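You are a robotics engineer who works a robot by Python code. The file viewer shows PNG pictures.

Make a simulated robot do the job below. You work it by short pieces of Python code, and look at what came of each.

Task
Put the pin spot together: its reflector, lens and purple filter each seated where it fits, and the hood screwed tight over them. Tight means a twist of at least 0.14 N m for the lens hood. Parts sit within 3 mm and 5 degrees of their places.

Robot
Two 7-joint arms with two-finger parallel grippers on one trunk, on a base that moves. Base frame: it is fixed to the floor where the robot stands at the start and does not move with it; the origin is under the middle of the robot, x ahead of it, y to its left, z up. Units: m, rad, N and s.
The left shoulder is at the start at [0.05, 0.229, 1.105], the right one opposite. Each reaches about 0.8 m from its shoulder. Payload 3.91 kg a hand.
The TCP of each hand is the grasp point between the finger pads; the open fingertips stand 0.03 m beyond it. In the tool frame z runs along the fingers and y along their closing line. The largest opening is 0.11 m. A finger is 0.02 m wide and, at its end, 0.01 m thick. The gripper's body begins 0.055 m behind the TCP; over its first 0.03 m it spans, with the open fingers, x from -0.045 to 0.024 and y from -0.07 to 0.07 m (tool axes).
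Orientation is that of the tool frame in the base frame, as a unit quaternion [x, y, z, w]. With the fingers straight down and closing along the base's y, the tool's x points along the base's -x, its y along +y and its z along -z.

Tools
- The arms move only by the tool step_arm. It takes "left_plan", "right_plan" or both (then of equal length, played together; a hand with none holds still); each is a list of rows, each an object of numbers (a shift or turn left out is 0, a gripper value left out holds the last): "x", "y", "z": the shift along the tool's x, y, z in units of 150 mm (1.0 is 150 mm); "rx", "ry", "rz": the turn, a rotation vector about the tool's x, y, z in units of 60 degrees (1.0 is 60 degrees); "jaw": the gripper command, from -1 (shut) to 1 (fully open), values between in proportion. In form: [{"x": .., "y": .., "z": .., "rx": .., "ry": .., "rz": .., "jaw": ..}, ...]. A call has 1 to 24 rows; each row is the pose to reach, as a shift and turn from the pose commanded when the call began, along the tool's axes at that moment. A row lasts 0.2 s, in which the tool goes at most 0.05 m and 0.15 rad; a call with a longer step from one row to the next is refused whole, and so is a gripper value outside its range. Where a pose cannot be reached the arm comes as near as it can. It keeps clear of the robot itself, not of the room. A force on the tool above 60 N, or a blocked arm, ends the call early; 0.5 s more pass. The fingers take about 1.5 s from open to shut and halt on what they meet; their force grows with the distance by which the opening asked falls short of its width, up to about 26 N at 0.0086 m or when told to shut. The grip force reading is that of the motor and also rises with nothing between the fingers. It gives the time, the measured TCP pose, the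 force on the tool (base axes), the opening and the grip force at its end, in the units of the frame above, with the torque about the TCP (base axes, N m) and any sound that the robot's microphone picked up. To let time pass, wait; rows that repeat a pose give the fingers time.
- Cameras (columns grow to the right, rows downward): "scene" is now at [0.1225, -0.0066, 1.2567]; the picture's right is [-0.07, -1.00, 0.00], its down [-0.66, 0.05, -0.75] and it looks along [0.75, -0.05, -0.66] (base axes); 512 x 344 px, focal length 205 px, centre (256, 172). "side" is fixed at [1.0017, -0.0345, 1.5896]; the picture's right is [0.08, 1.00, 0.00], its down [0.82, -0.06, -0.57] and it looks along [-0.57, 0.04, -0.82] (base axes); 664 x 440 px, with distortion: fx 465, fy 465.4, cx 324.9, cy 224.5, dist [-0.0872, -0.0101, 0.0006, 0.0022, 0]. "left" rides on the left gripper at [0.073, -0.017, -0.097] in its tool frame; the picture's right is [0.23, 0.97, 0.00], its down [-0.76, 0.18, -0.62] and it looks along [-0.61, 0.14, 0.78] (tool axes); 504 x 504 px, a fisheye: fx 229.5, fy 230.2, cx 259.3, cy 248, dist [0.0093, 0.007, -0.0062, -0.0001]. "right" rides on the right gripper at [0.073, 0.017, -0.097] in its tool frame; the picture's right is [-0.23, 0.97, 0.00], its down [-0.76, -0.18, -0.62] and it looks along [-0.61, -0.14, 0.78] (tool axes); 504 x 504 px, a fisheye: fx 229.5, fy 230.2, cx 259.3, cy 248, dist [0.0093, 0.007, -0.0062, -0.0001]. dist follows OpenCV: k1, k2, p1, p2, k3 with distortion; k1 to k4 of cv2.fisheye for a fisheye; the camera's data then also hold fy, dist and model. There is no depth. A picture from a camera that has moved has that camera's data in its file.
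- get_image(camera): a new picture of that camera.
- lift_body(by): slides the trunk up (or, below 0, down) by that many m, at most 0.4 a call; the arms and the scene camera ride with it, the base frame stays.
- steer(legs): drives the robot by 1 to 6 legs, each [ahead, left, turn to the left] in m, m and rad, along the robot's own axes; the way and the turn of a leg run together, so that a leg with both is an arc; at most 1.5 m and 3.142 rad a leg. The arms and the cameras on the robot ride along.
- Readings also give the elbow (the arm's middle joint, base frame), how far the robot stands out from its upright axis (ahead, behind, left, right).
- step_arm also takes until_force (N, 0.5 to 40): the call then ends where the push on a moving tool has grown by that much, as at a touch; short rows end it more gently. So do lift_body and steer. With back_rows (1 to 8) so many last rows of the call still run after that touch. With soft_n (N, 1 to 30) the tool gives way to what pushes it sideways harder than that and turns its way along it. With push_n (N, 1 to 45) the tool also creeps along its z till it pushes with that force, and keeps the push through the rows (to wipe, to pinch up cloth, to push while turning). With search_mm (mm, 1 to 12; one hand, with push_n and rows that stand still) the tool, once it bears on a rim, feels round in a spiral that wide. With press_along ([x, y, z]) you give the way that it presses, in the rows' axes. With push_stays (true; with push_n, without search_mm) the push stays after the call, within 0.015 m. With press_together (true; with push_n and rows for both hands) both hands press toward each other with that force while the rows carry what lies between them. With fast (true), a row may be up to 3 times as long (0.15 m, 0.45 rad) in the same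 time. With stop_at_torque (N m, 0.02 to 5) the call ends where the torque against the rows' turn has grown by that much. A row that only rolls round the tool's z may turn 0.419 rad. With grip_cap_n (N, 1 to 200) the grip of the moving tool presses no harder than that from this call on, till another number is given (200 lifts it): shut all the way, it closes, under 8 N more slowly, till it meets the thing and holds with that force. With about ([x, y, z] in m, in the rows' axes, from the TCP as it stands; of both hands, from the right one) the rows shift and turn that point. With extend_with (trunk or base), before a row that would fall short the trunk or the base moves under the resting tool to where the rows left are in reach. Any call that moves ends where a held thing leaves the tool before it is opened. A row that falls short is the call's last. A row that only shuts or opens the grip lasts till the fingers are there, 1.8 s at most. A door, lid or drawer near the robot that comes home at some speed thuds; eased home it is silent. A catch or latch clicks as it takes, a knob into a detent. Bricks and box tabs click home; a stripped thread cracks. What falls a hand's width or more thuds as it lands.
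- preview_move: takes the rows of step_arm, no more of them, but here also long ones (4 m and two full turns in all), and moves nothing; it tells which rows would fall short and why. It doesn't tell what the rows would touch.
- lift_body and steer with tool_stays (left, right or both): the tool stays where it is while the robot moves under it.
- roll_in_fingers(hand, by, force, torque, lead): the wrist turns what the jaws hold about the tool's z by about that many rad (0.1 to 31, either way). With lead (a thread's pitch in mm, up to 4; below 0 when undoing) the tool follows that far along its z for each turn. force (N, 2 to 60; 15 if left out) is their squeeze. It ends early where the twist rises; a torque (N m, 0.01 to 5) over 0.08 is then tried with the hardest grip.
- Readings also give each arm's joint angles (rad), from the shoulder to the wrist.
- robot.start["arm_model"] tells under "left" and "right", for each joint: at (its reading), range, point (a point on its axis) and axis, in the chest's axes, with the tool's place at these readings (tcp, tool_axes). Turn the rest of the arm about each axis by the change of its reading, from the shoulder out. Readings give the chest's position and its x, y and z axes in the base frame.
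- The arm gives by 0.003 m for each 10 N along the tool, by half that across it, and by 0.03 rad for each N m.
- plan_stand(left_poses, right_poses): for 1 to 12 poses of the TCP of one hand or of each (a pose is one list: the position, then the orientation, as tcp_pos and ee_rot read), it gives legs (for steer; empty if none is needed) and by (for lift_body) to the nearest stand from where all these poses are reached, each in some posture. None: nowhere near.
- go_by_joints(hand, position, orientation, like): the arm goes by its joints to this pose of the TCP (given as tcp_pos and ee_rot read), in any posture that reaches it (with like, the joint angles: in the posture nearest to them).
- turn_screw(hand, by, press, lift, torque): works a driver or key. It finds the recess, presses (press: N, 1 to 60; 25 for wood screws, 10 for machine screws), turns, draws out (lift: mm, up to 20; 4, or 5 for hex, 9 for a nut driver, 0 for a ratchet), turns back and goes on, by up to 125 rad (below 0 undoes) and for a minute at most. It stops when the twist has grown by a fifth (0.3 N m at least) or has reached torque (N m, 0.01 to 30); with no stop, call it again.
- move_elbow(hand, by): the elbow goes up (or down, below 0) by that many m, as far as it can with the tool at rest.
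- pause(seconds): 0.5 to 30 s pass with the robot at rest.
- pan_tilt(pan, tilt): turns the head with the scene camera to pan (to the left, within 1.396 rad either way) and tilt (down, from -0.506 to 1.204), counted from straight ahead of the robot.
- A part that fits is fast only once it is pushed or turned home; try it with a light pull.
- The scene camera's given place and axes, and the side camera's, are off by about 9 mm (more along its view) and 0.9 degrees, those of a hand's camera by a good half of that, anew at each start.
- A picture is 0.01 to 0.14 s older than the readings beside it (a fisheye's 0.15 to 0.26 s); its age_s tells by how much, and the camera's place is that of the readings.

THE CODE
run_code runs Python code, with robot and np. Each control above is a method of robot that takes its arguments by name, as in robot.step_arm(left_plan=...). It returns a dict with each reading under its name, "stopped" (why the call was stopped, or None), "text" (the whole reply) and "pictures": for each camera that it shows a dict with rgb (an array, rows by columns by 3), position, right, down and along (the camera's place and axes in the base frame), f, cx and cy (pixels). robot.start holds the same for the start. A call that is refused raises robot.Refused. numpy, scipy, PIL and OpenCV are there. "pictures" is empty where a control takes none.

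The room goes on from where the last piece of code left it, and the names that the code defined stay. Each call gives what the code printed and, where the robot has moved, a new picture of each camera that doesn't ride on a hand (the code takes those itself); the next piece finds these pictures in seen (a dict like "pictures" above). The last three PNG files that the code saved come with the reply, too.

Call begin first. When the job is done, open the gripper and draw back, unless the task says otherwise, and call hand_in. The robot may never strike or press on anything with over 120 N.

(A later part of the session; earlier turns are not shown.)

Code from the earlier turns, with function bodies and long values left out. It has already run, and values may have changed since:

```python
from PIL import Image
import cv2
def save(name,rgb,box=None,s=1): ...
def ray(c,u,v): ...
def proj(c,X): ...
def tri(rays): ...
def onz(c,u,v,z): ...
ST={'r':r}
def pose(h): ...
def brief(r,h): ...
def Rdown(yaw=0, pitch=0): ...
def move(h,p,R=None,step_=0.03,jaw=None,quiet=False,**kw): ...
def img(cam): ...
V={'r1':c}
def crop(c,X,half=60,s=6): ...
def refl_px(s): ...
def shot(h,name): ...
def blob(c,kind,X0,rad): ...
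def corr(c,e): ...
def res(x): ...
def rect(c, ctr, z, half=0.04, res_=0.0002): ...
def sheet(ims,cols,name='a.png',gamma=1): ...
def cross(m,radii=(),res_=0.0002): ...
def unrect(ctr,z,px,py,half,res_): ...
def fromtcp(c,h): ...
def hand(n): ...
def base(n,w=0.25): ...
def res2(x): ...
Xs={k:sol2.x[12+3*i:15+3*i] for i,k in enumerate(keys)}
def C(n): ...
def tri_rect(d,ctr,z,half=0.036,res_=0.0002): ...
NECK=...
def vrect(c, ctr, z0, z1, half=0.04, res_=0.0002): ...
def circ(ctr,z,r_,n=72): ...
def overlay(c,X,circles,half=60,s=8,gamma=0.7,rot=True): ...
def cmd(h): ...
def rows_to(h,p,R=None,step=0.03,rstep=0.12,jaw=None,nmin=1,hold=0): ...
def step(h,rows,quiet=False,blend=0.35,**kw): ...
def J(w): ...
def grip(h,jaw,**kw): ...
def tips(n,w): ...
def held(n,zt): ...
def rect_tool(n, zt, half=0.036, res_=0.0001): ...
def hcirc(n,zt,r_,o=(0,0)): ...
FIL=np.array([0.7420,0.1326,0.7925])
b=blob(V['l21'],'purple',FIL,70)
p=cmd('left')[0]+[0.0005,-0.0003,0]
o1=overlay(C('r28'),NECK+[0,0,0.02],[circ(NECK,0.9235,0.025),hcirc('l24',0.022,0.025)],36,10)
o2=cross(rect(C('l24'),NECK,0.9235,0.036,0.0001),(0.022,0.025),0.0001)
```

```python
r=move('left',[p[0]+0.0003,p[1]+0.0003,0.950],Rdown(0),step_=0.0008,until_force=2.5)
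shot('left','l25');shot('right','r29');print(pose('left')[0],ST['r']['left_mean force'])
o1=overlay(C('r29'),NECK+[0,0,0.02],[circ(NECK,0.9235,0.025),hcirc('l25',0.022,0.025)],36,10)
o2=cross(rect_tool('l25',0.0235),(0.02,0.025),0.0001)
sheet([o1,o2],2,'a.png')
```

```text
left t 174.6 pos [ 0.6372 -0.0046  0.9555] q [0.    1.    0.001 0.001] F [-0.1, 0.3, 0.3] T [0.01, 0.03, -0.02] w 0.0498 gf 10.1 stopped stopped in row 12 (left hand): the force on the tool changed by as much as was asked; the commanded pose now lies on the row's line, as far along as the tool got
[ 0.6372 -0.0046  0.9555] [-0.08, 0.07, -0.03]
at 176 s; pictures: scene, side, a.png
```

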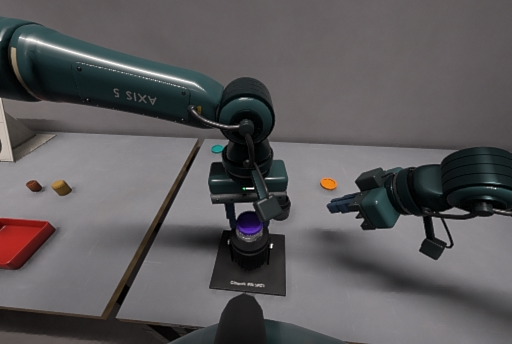

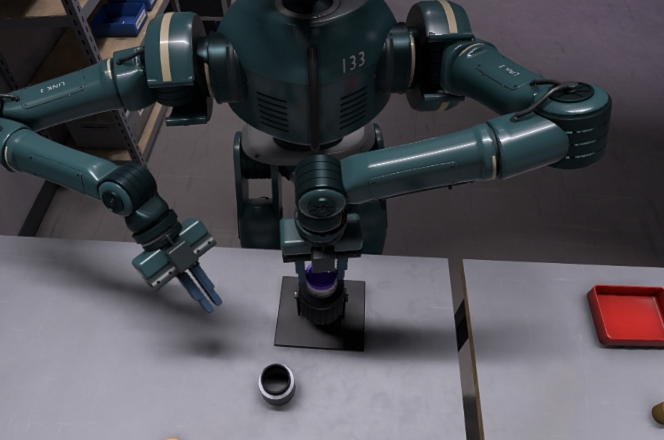

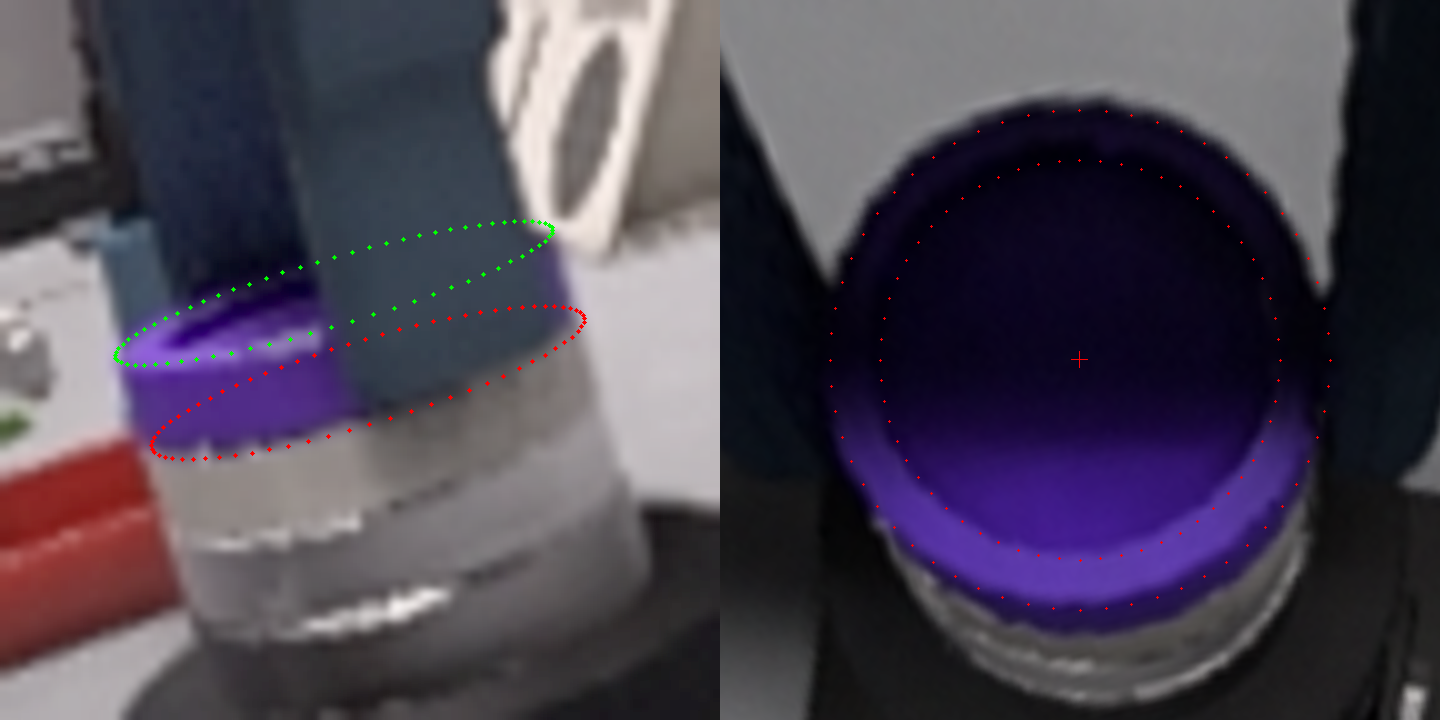

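```python
r=move('left',cmd('left')[0]+[0.0008,0,0],None)
r=step('left',[{'jaw':J(0.054)},{'jaw':J(0.058)},{'jaw':J(0.064)},{'jaw':J(0.072)},{'jaw':J(0.072)}])
p=cmd('left')[0]
r=move('left',[p[0],p[1],0.995],Rdown(0),step_=0.008)
shot('left','l26')
r=move('left',[0.63,0.15,0.99],Rdown(0),jaw=-0.9,grip_cap_n=200)
Rlo=Rdown(-5,-42)
for cand in [([0.66,0.12,0.93],Rdown(-10,-42)),([0.68,0.12,0.93],Rdown(-10,-42)),([0.70,0.13,0.93],Rdown(-10,-42))]:
    pv=robot.preview_move(left_plan=rows_to('left',*cand))['text'];print(pv)
    if 'every row' in pv:
        r=move('left',*cand);break
shot('left','l27');shot('right','r30')
o1=overlay(C('r30'),NECK+[0,0,0.012],[circ(NECK,0.933,0.025)],36,10)
o2=overlay(C('l27'),NECK+[0,0,0.012],[circ(NECK,0.933,0.025)],45,8)
o3=cross(rect(C('l26'),NECK,0.933,0.036,0.0001),(0.02,0.025),0.0001)
sheet([o1,o2,o3],2,'a.png')
```

```text
left t 176.1 pos [ 0.6383 -0.006   0.9546] q [0.    1.    0.001 0.001] F [0.1, -0.2, 1.0] T [0.0, 0.0, 0.01] w 0.0498 gf 10.0 stopped None
left t 178.1 pos [ 0.64   -0.0055  0.955 ] q [0.    1.    0.001 0.001] F [0.1, -0.5, 0.0] T [-0.01, -0.03, 0.01] w 0.0717 gf 0.0 stopped None
left t 179.6 pos [ 0.6384 -0.0055  0.9941] q [0.    1.    0.002 0.001] F [0.4, -1.0, -0.2] T [-0.02, 0.01, 0.0] w 0.0717 gf 0.0 stopped None
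left t 181.7 pos [0.6313 0.1506 0.9893] q [ 0.     1.    -0.001 -0.001] F [1.0, -0.2, -0.4] T [0.03, -0.01, -0.03] w 0.0045 gf 0.2 stopped None
left hand would fall short: row 7 (row 7: joint 4 at its end (1 is at the shoulder); short by 0.009 m and 0.105 rad; the last pose is in reach with the trunk moved by 0.05 m; with extend_with the robot looks for a place from which the rows are in reach)
every row is in reach
left t 183.6 pos [0.6806 0.1193 0.9291] q [ 0.08   0.93  -0.03   0.357] F [-0.9, -0.1, 0.3] T [0.01, -0.02, -0.02] w 0.0045 gf 0.1 stopped None
at 185 s; pictures: scene, side, a.png
```

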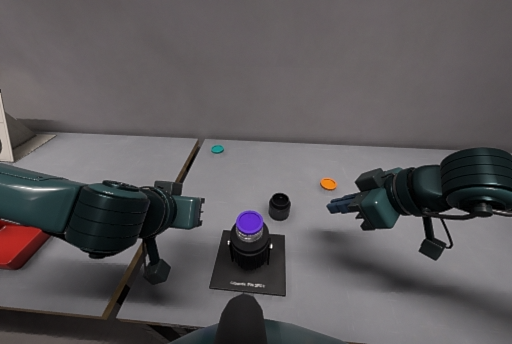

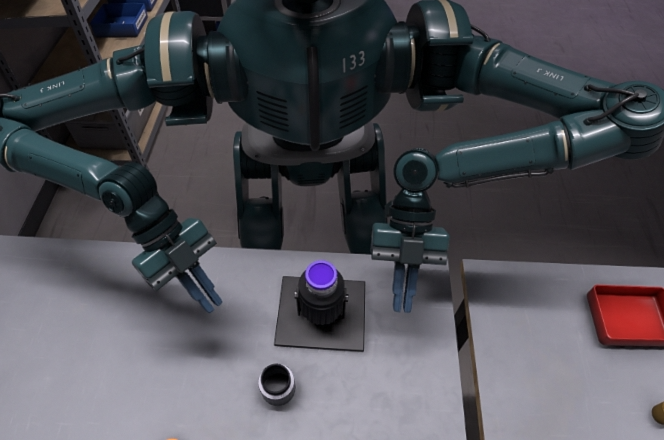

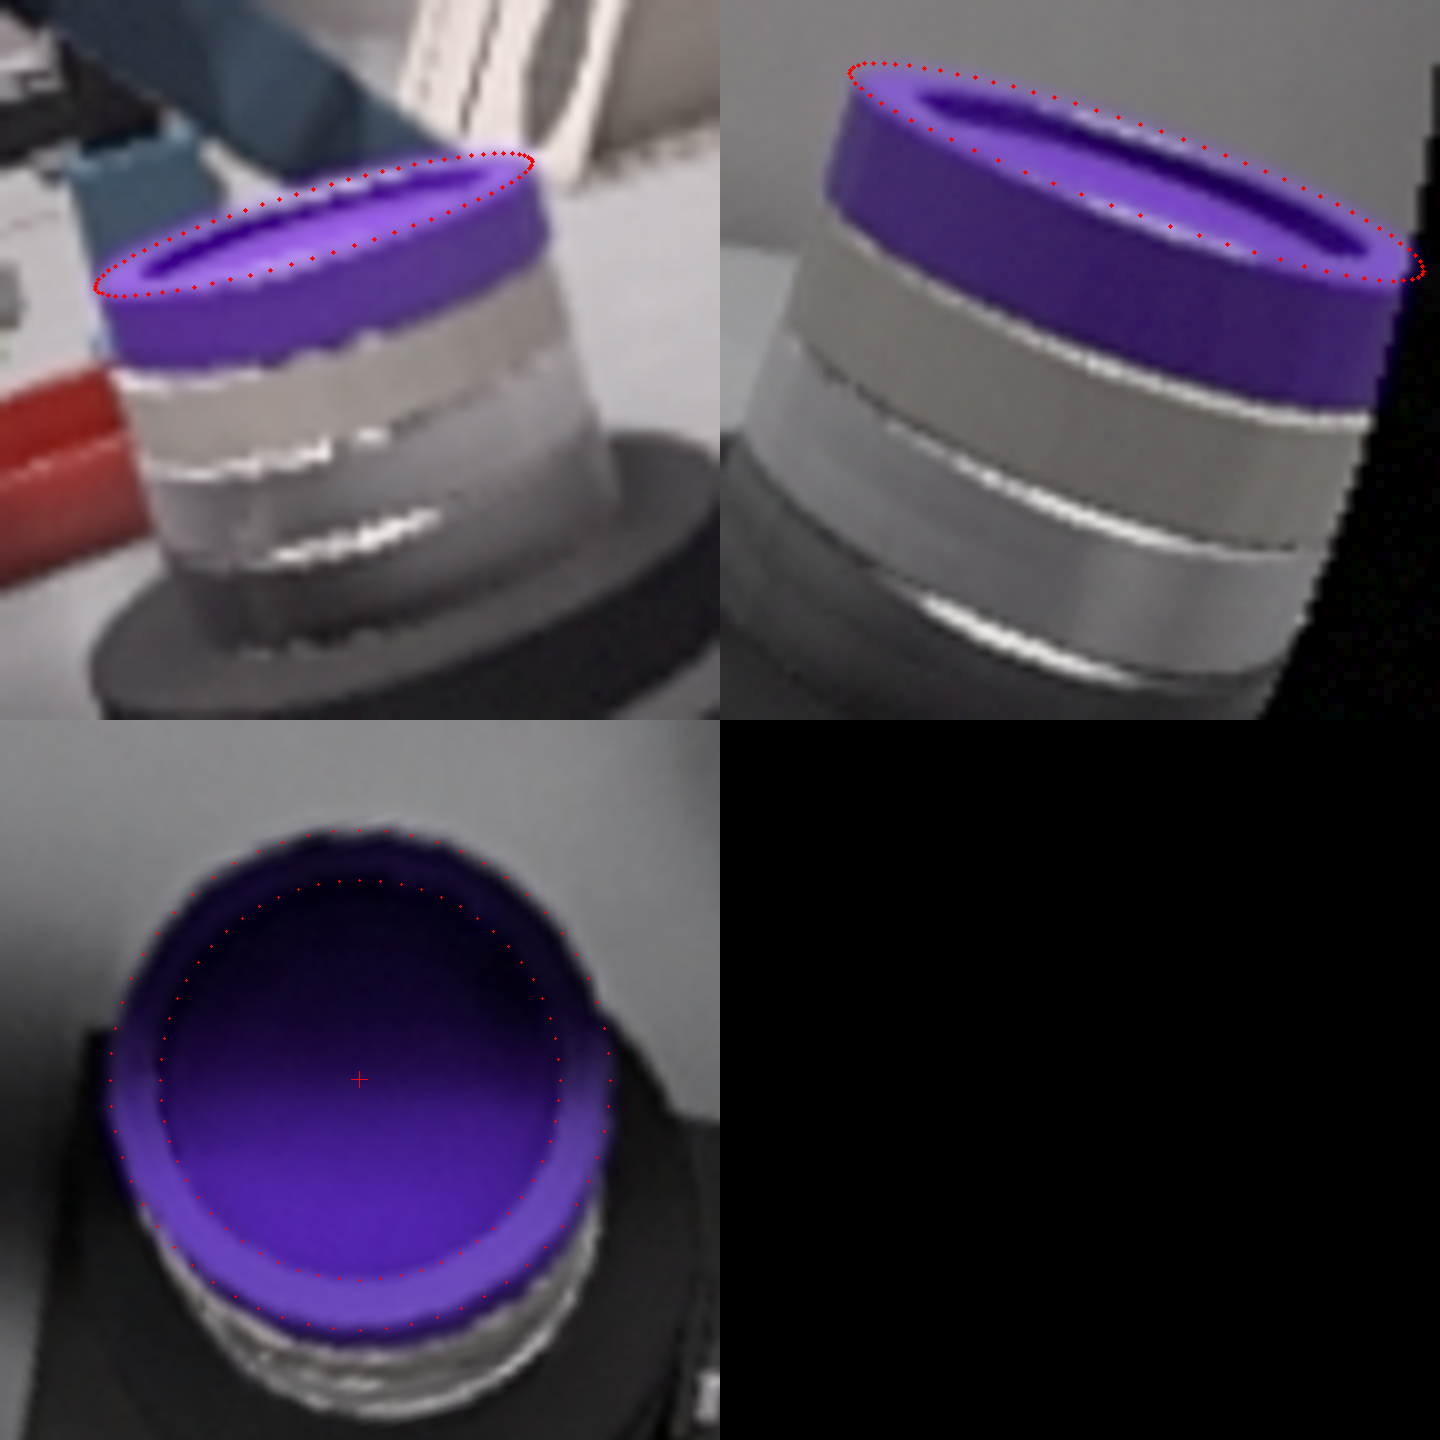

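```python
r=move('left',[0.67,0.20,0.94],Rdown(-35,-42))
HOOD=np.array([0.7705,-0.0882,0.838])
r=move('right',[0.72,-0.16,0.97],Rdown(30),jaw=J(0.082))
r=move('right',[HOOD[0],HOOD[1],0.95],Rdown(30));shot('right','r31')
r=move('right',[HOOD[0],HOOD[1],0.89],Rdown(30),step_=0.015);shot('right','r32')
sheet([cross(rect(C(n),HOOD,0.838,0.036,0.00015),(0.02,0.023),0.00015) for n in ['r31','r32','r9','r10','l8','l9']],3,'a.png',0.6)
save('b.png',V['r32']['rgb'][::-1,::-1],None,2)
print(ST['r']['text'])
```

```text
left t 185.4 pos [0.678  0.141  0.9326] q [ 0.132  0.924 -0.05   0.354] F [0.3, -0.9, -0.3] T [0.0, -0.01, 0.01] w 0.0045 gf 0.0 stopped None
  !! left hand out of reach, approached as far as the arm can: row 2 (row 2: joint 4 at its end (1 is at the shoulder); short by 0.021 m and 0.105 rad)
right t 187.2 pos [ 0.7205 -0.1591  0.9696] q [-0.258  0.966  0.    -0.005] F [0.4, 0.1, 0.5] T [0.03, 0.01, 0.04] w 0.0823 gf 0.1 stopped None
right t 188.3 pos [ 0.7709 -0.0891  0.9493] q [-0.258  0.966 -0.001 -0.001] F [-0.4, -0.2, -0.3] T [0.04, -0.01, 0.0] w 0.0823 gf 0.1 stopped None
right t 190.0 pos [ 0.7702 -0.0862  0.8902] q [-0.257  0.966 -0.001  0.001] F [0.0, 0.1, -0.7] T [0.01, 0.0, 0.02] w 0.0823 gf 0.0 stopped None
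time: 190.5
left_tcp_pos: [0.6781, 0.1408, 0.9324]
left_ee_rot: [0.131, 0.925, -0.05, 0.354]
left_wrist_force: [0.1, 0.2, -1.5]
left_mean force: [0.03, 0.15, -0.1]
left_wrist_torque: [0.01, -0.02, 0.03]
left_grip_width: 0.0045
left_grip_force: 0.1
left_joint angles: [1.901, 0.901, -2.082, 2.512, -2.428, 1.155, -1.566]
left_elbow: [0.5376, 0.4616, 1.1671]
right_tcp_pos: [0.7705, -0.0861, 0.8899]
right_ee_rot: [-0.257, 0.966, -0.001, 0.001]
right_wrist_force: [-0.9, -0.5, -0.3]
right_mean force: [0.3, -0.31, 0.06]
right_wrist_torque: [0.01, 0.02, 0.01]
right_grip_width: 0.0823
right_grip_force: 0.1
right_joint angles: [1.518, 0.464, -1.59, 1.595, -1.621, 1.529, -2.531]
right_elbow: [0.6252, -0.3521, 1.0954]
trunk travel left (down, up): [-0.33, 0.173]
robot x, y, heading: [0.2913, -0.0022, 0.002]
stands out: [0.53, 0.295, 0.529, 0.41]
chest position: [0.29, -0.0004, 1.109]
chest axes: [[1.0, 0.0011, 0.0], [-0.0011, 1.0, 0.0], [0.0, 0.0, 1.0]]
head pan, tilt: [-0.07, 0.726]
at 190 s; pictures: scene, side, a.png, b.png
```

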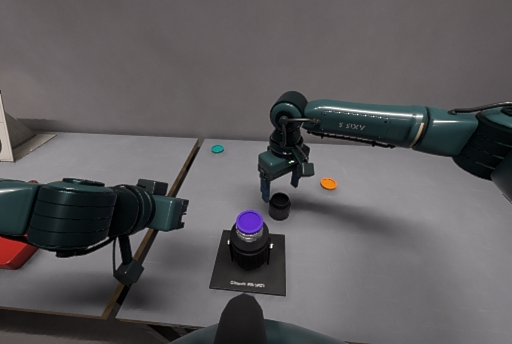

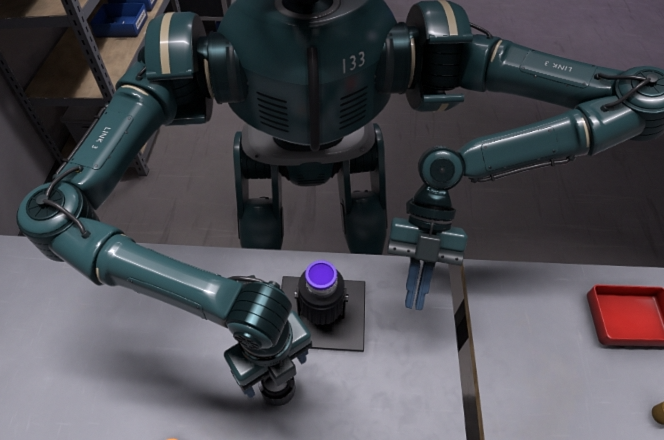

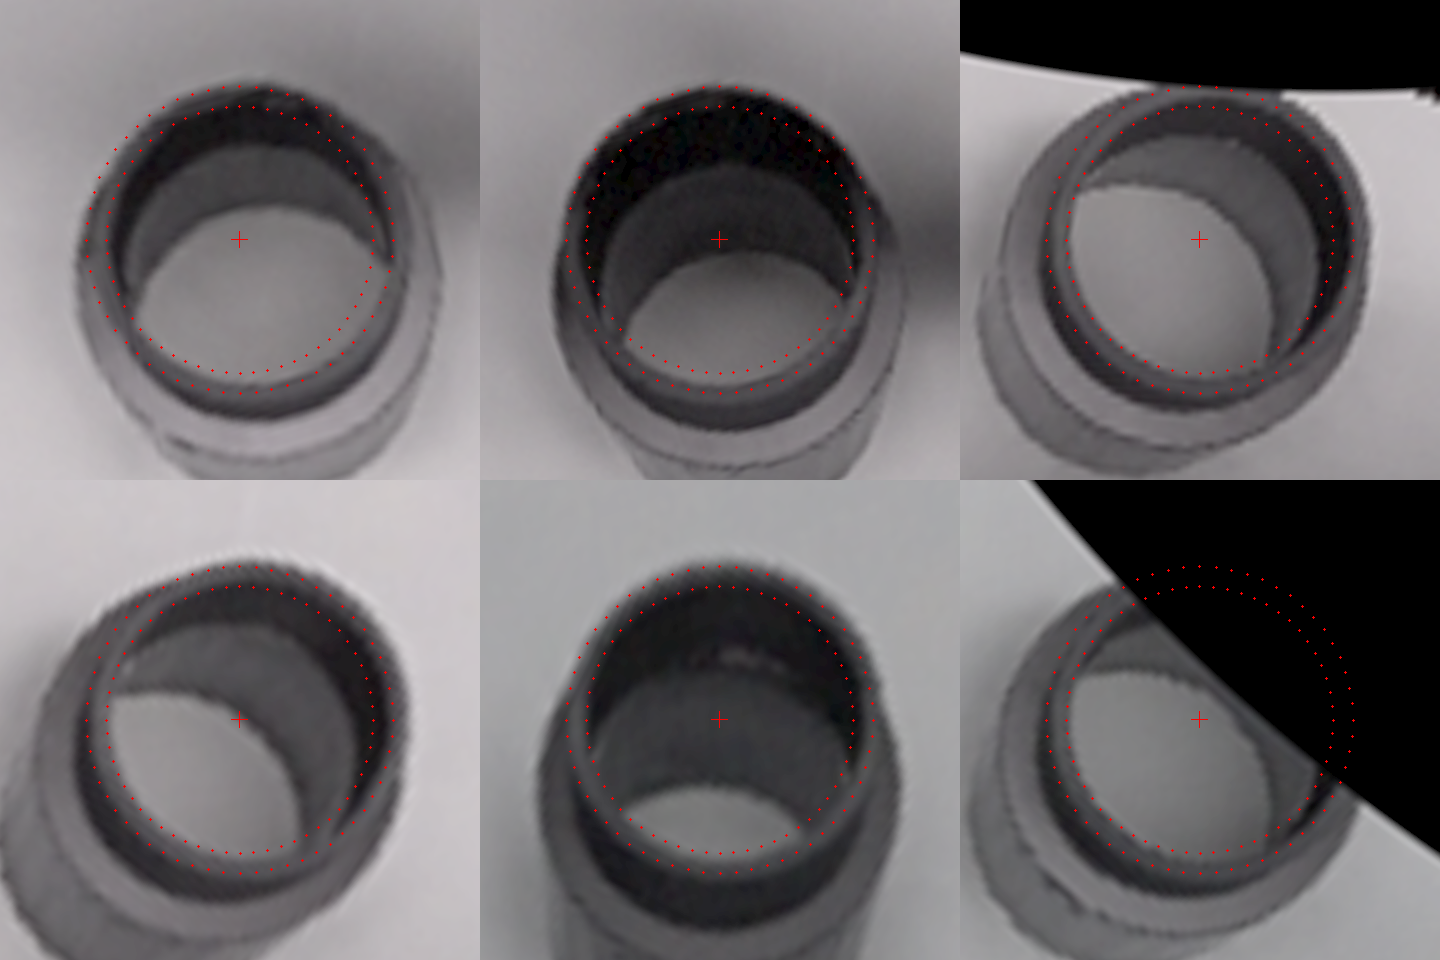

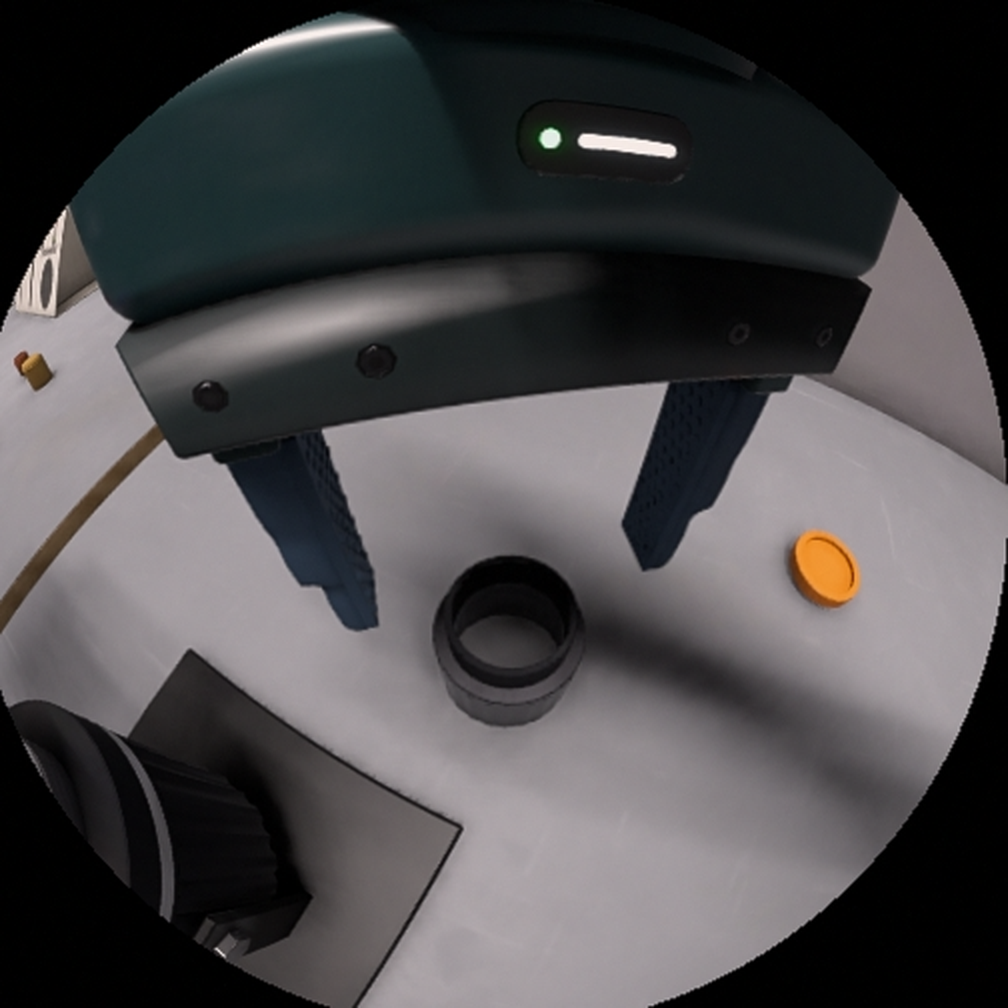

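```python
for cand in [([0.70,0.20,0.93],Rdown(-38,-38)),([0.72,0.20,0.92],Rdown(-38,-38)),([0.74,0.21,0.92],Rdown(-38,-38))]:
    pv=robot.preview_move(left_plan=rows_to('left',*cand))['text'];print(pv)
    if 'every row' in pv:
        r=move('left',*cand);break
HOOD=np.array([0.7704,-0.0889,0.838])
r=move('right',[HOOD[0],HOOD[1],0.826],Rdown(30),step_=0.005,until_force=3)
shot('right','r33');print(pose('right')[0],cmd('right')[0])
sheet([cross(rect_tool('r33',-0.012,0.04,0.000111),(0.02,0.023),0.000111),cross(rect_tool('r33',0.003,0.04,0.000111),(0.0285,),0.000111)],2,'a.png',0.6)
save('b.png',V['r33']['rgb'][::-1,::-1],None,2)
```

```text
every row is in reach
left t 191.7 pos [0.7023 0.1994 0.9295] q [ 0.306  0.895 -0.108  0.306] F [-0.9, 1.0, -0.9] T [-0.01, 0.01, -0.02] w 0.0045 gf 0.1 stopped None
right t 194.6 pos [ 0.7718 -0.0871  0.8262] q [-0.257  0.966 -0.001  0.001] F [-0.2, 0.8, 0.1] T [-0.01, -0.01, -0.03] w 0.0823 gf 0.0 stopped None
[ 0.7717 -0.0869  0.8264] [ 0.7709 -0.0883  0.8261]
at 195 s; pictures: scene, side, a.png, b.png
```

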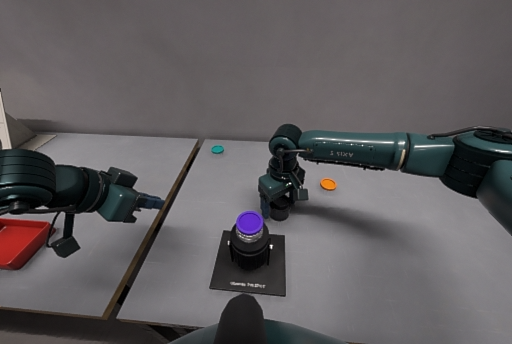

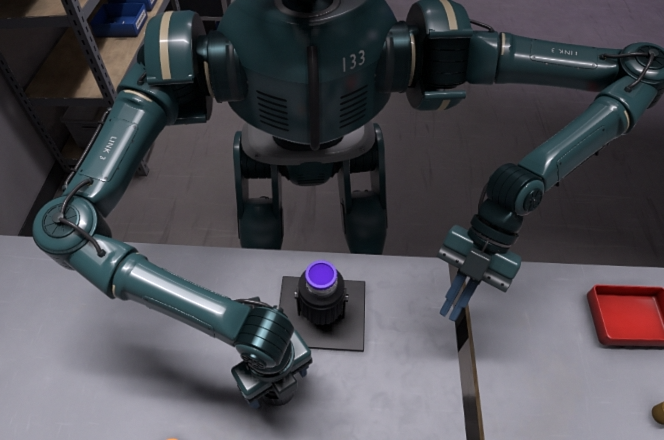

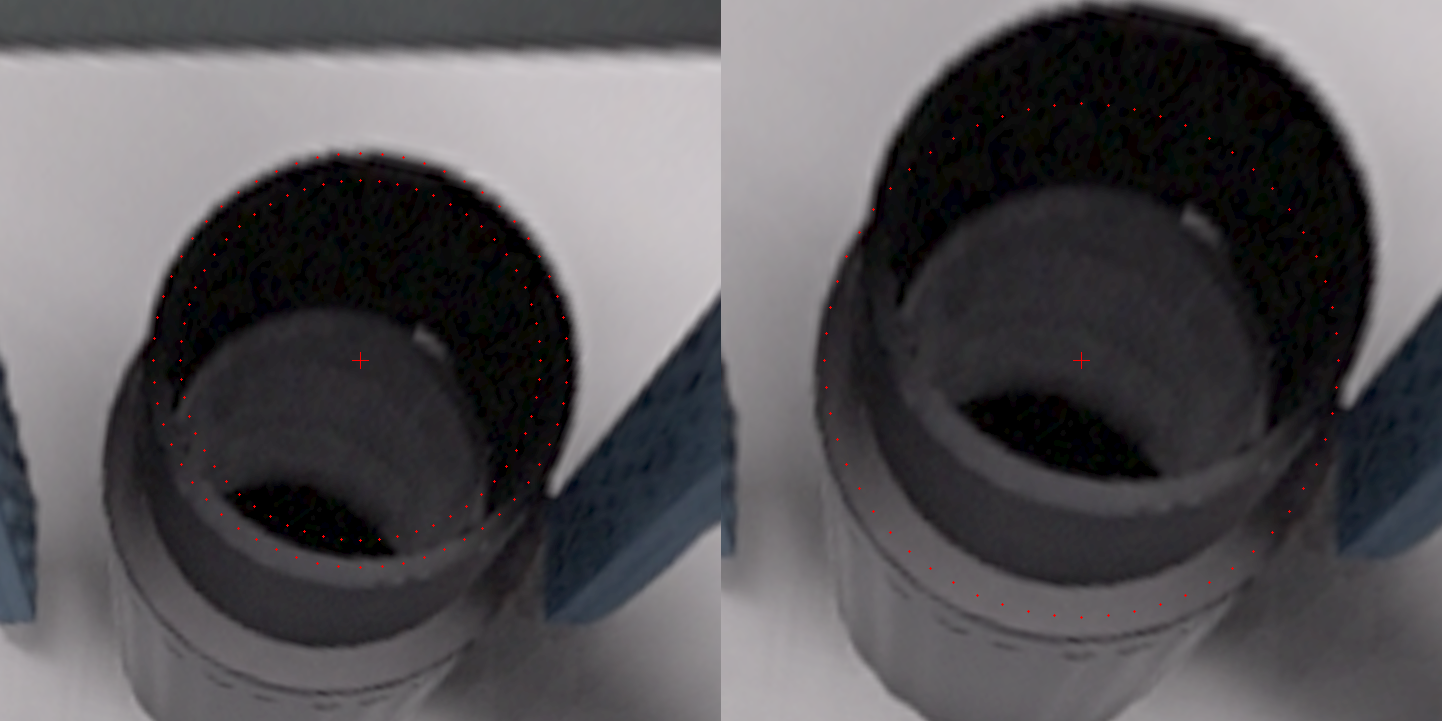

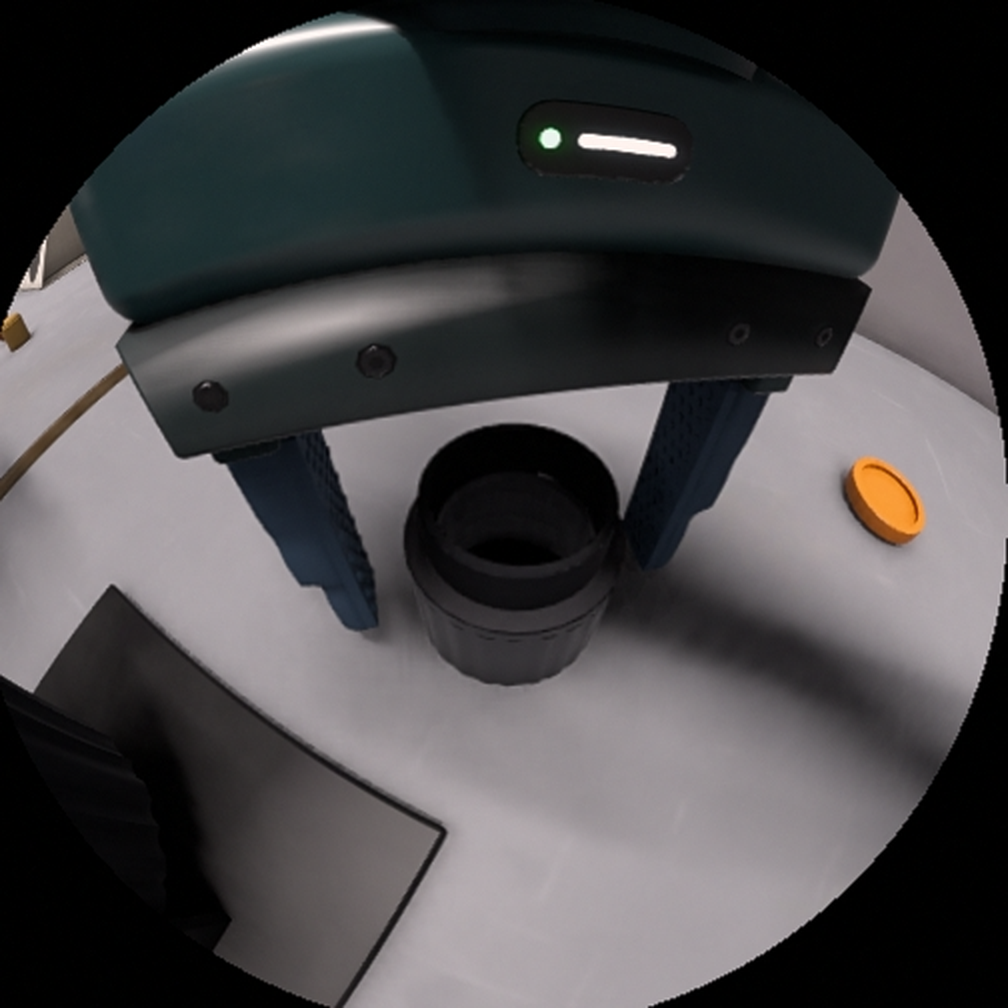

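```python
p,R=cmd('right')
r=move('right',p+R.apply([0.0008,-0.0003,0]),Rdown(30))
r=grip('right',-1,grip_cap_n=15)
shot('right','r34');print(pose('right')[0])
p=cmd('right')[0]
r=move('right',[p[0],p[1],0.85],Rdown(30),step_=0.006)
r=move('right',[p[0],p[1],1.01],Rdown(30),step_=0.025)
r=move('right',[NECK[0],NECK[1],1.01],Rdown(45),step_=0.02)
r=move('right',[NECK[0],NECK[1],0.987],Rdown(45),step_=0.005)
shot('right','r35');shot('left','l28');print(pose('right')[0],cmd('right')[0],ST['r']['right_mean force'])
sheet([cross(rect_tool(n,-0.012,0.04,0.000111),(0.02,0.024),0.000111) for n in ['r34','r35']],2,'a.png',0.6)
save('b.png',V['r35']['rgb'][::-1,::-1],None,2)
Image.fromarray(overlay(C('l28'),NECK+[0,0,0.04],[circ(NECK,0.933,0.025),hcirc('r35',0.046,0.029),hcirc('r35',0.003,0.029)],50,10,0.6)).save('c.png')
```

```text
right t 195.7 pos [ 0.7715 -0.0894  0.8264] q [-0.257  0.966 -0.001  0.001] F [-0.2, 0.4, -0.7] T [0.0, 0.03, 0.0] w 0.0823 gf 0.0 stopped None
right t 197.5 pos [ 0.7714 -0.0893  0.8265] q [-0.257  0.966 -0.001  0.001] F [0.2, 0.0, 0.8] T [-0.02, -0.01, -0.01] w 0.0581 gf 15.3 stopped None
[ 0.7714 -0.0893  0.8265]
right t 199.2 pos [ 0.7711 -0.0886  0.8494] q [-0.257  0.966 -0.001  0.001] F [-0.2, 0.1, -1.3] T [0.0, -0.01, 0.01] w 0.0581 gf 14.9 stopped None
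right t 201.1 pos [ 0.7707 -0.0886  1.0092] q [-0.258  0.966  0.     0.001] F [-0.6, 0.4, -0.9] T [0.01, -0.02, 0.03] w 0.0581 gf 15.3 stopped None
right t 203.1 pos [ 0.6371 -0.0063  1.0097] q [-0.383  0.924  0.001  0.001] F [0.0, 0.8, -0.2] T [-0.01, 0.02, 0.01] w 0.0581 gf 15.3 stopped None
right t 204.4 pos [ 0.6392 -0.0047  0.9862] q [-0.383  0.924  0.001  0.001] F [0.0, 0.7, -1.0] T [-0.01, 0.0, -0.02] w 0.0581 gf 15.6 stopped None
[ 0.6393 -0.0047  0.9867] [ 0.6386 -0.0046  0.9867] [0.06, -0.22, -0.81]
at 205 s; pictures: scene, side, a.png, b.png, c.png
```

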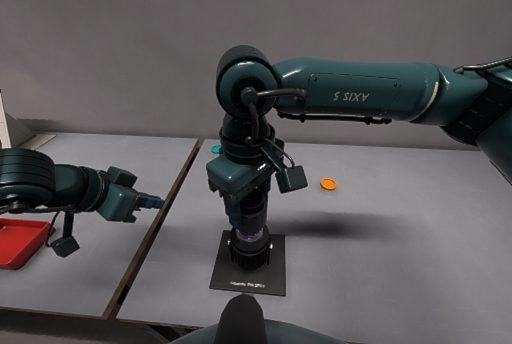

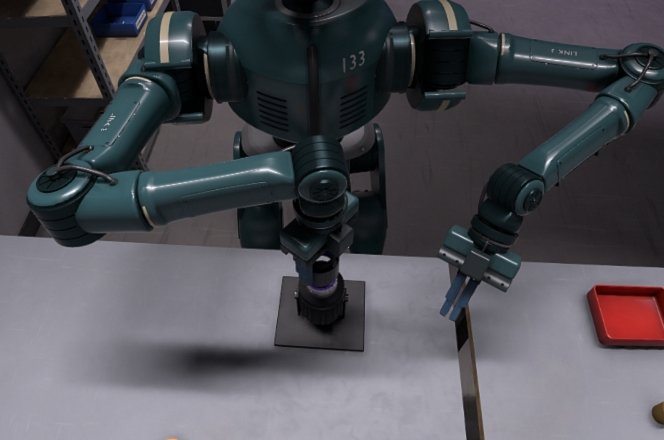

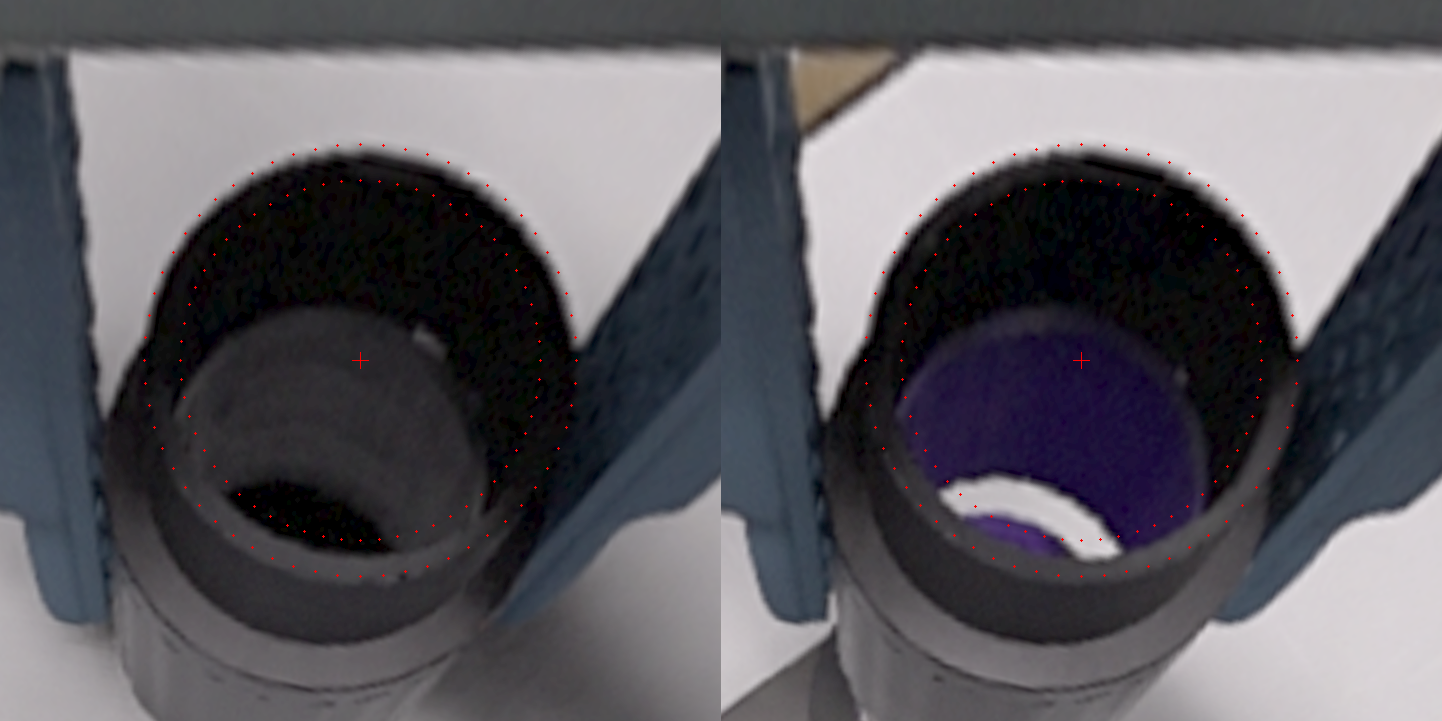

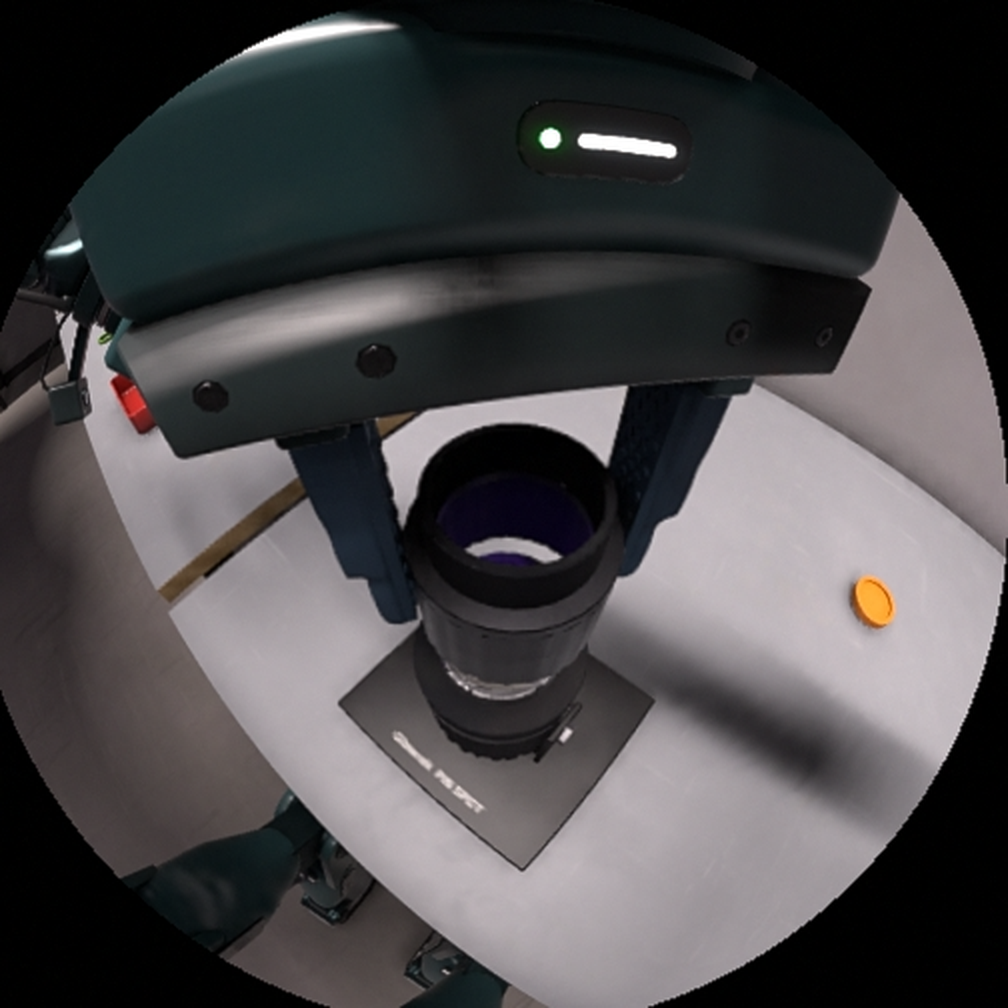

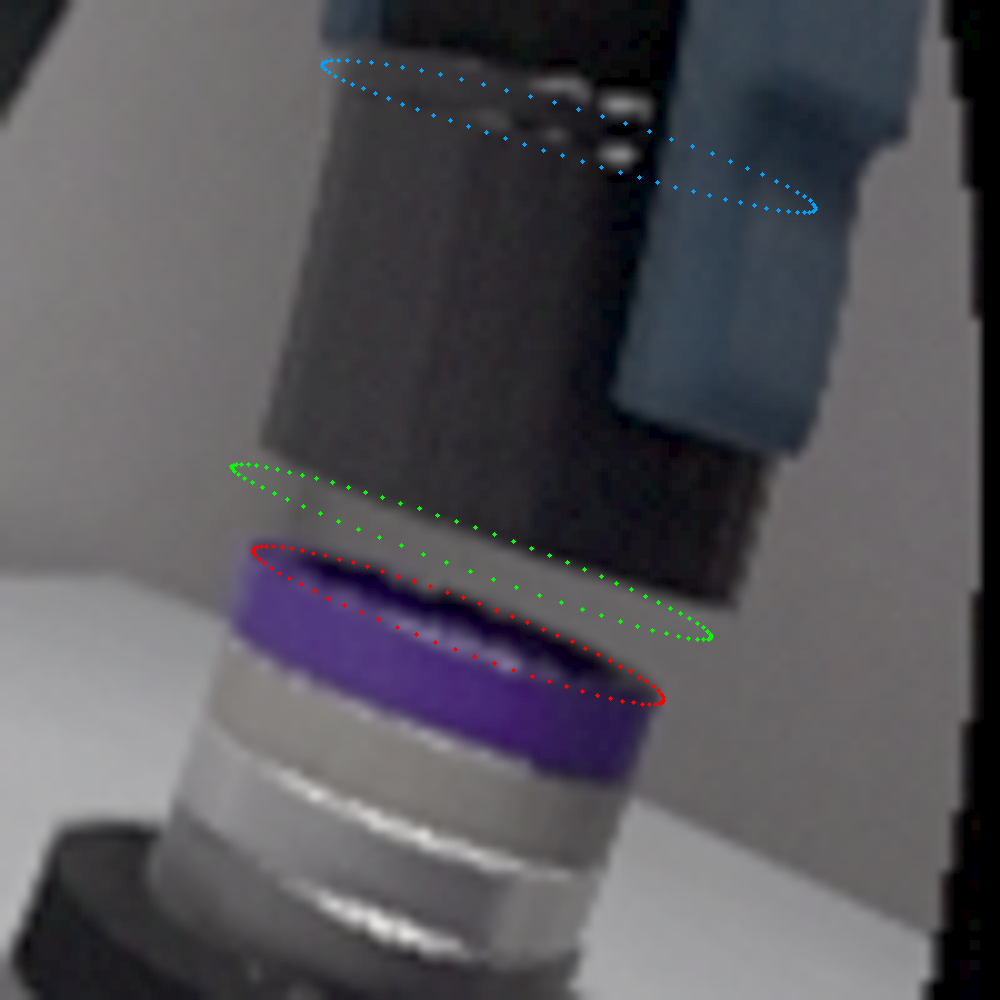

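```python
def vsheet(c,z0=0.885,z1=0.995,half=0.045,res_=0.000125,g=0.6):
    m=vrect(c,NECK,z0,z1,half,res_);m=(255*(m/255.)**g).astype(np.uint8).copy()
    n=m.shape[1];c_=(n-1)/2
    for r_,col in [(0.025,(255,0,0)),(0.029,(0,255,0))]:
        D=np.linalg.norm(NECK[:2]-c['position'][:2]);a=r_*D/np.sqrt(D*D-r_*r_)/res_
        for s in (-1,1):
            for y in range(0,m.shape[0],8): cv2.circle(m,(int(round(c_+s*a)),y),1,col,-1)
    for z in np.arange(0.89,z1,0.01): cv2.putText(m,'%.2f'%z,(2,int((z1-z)/res_)+4),0,0.45,(255,255,0),1);cv2.line(m,(40,int((z1-z)/res_)),(70,int((z1-z)/res_)),(255,255,0),1)
    return m
print(C('l28')['position'])
Image.fromarray(vsheet(C('l28'))).save('a.png')
def plate_fix(n,ks=('nr','nl','fl','fr')):
    c=C(n);g=cv2.cvtColor(V[n]['rgb'],cv2.COLOR_RGB2GRAY)
    for k in ks:
        p0=proj(c,Xs[k]).astype(np.float32)
        pp=cv2.cornerSubPix(g,p0[None].copy(),(4,4),(-1,-1),(3,40,0.001))[0,0]
        print(k,(pp-p0[0]).round(2),(onz(c,*pp,Xs[k][2])-Xs[k])*1000)
plate_fix('r35',('nr','nl','fr'))
sheet([cross(rect(C(n),NECK,0.8955,0.05,0.00014),(0.039,),0.00014) for n in ['r35','r6']],2,'b.png',0.5)
```

```text
[0.5958 0.2614 0.9613]
nr [1.09 0.53] [-0.0616  1.4532  0.    ]
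nl [0.24 0.67] [0.5157 0.8654 0.    ]
fr [ 0.54 -0.29] [-0.7233  0.5165  0.    ]
at 205 s; pictures: a.png, b.png
```

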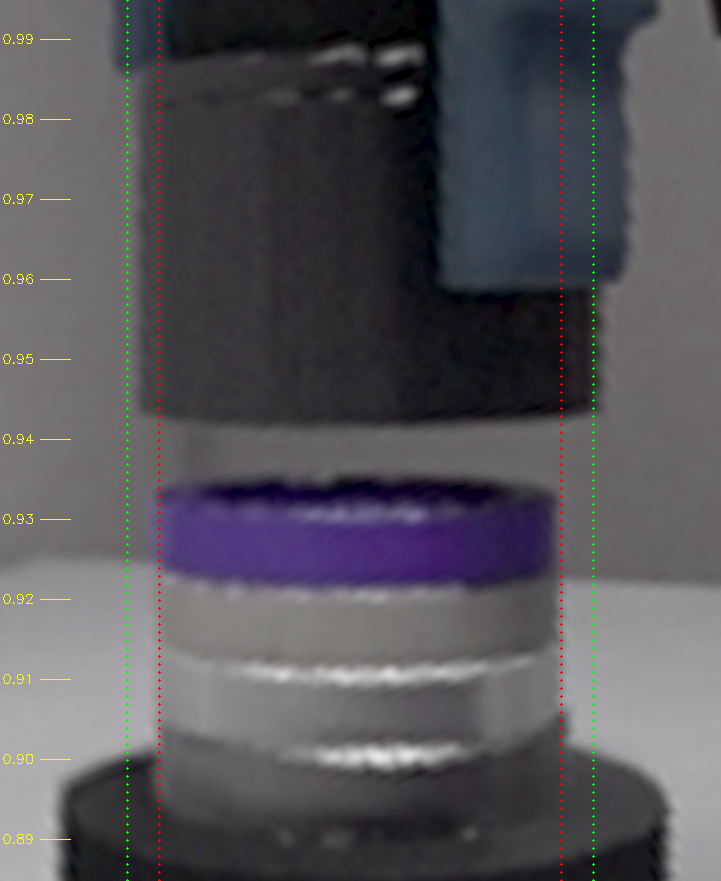

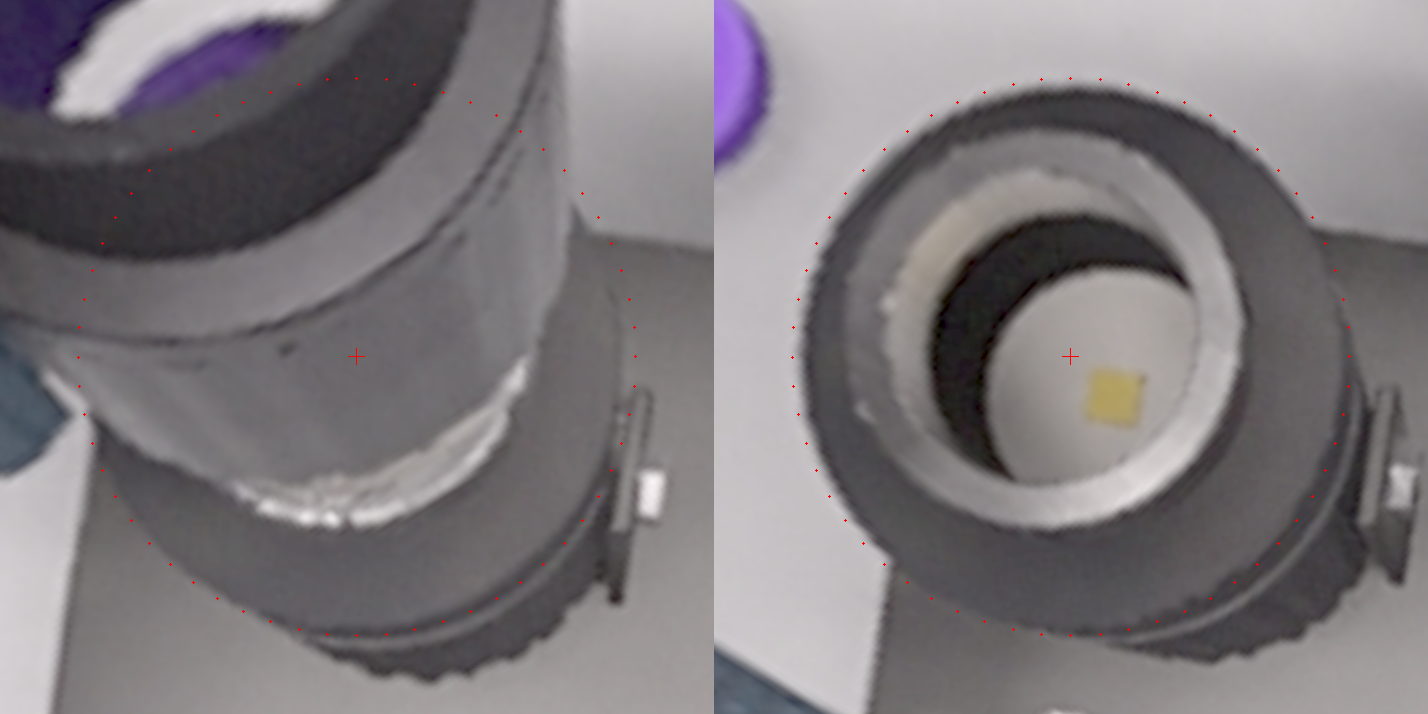

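```python
p=cmd('right')[0]+[0.0010,0.0015,0]
r=move('right',[p[0],p[1],0.980],Rdown(45),step_=0.002)
shot('right','r36');shot('left','l29');print(pose('right')[0],cmd('right')[0],ST['r']['right_mean force'])
Image.fromarray(vsheet(C('l29'))).save('a.png')
plate_fix('r36',('nr','nl','fr'))
sheet([cross(rect(C(n),NECK,0.8955,0.05,0.00014),(0.038,),0.00014) for n in ['r36']],1,'b.png',0.5)
s=img('side');save('c.png',s['rgb'],(290,240,354,320),12)
```

```text
right t 206.5 pos [ 0.6403 -0.004   0.9814] q [-0.383  0.924  0.001  0.001] F [-0.2, -0.4, -0.7] T [-0.01, 0.03, 0.01] w 0.0581 gf 15.4 stopped None
[ 0.6403 -0.0041  0.9814] [ 0.6399 -0.0034  0.9805] [-0.01, -0.05, -0.51]
nr [0.6  0.69] [0.4015 1.0421 0.    ]
nl [0.13 0.98] [0.9334 1.0019 0.    ]
fr [ 0.57 -0.45] [-0.9328  0.4697  0.    ]
at 208 s; pictures: scene, side, a.png, b.png, c.png
```

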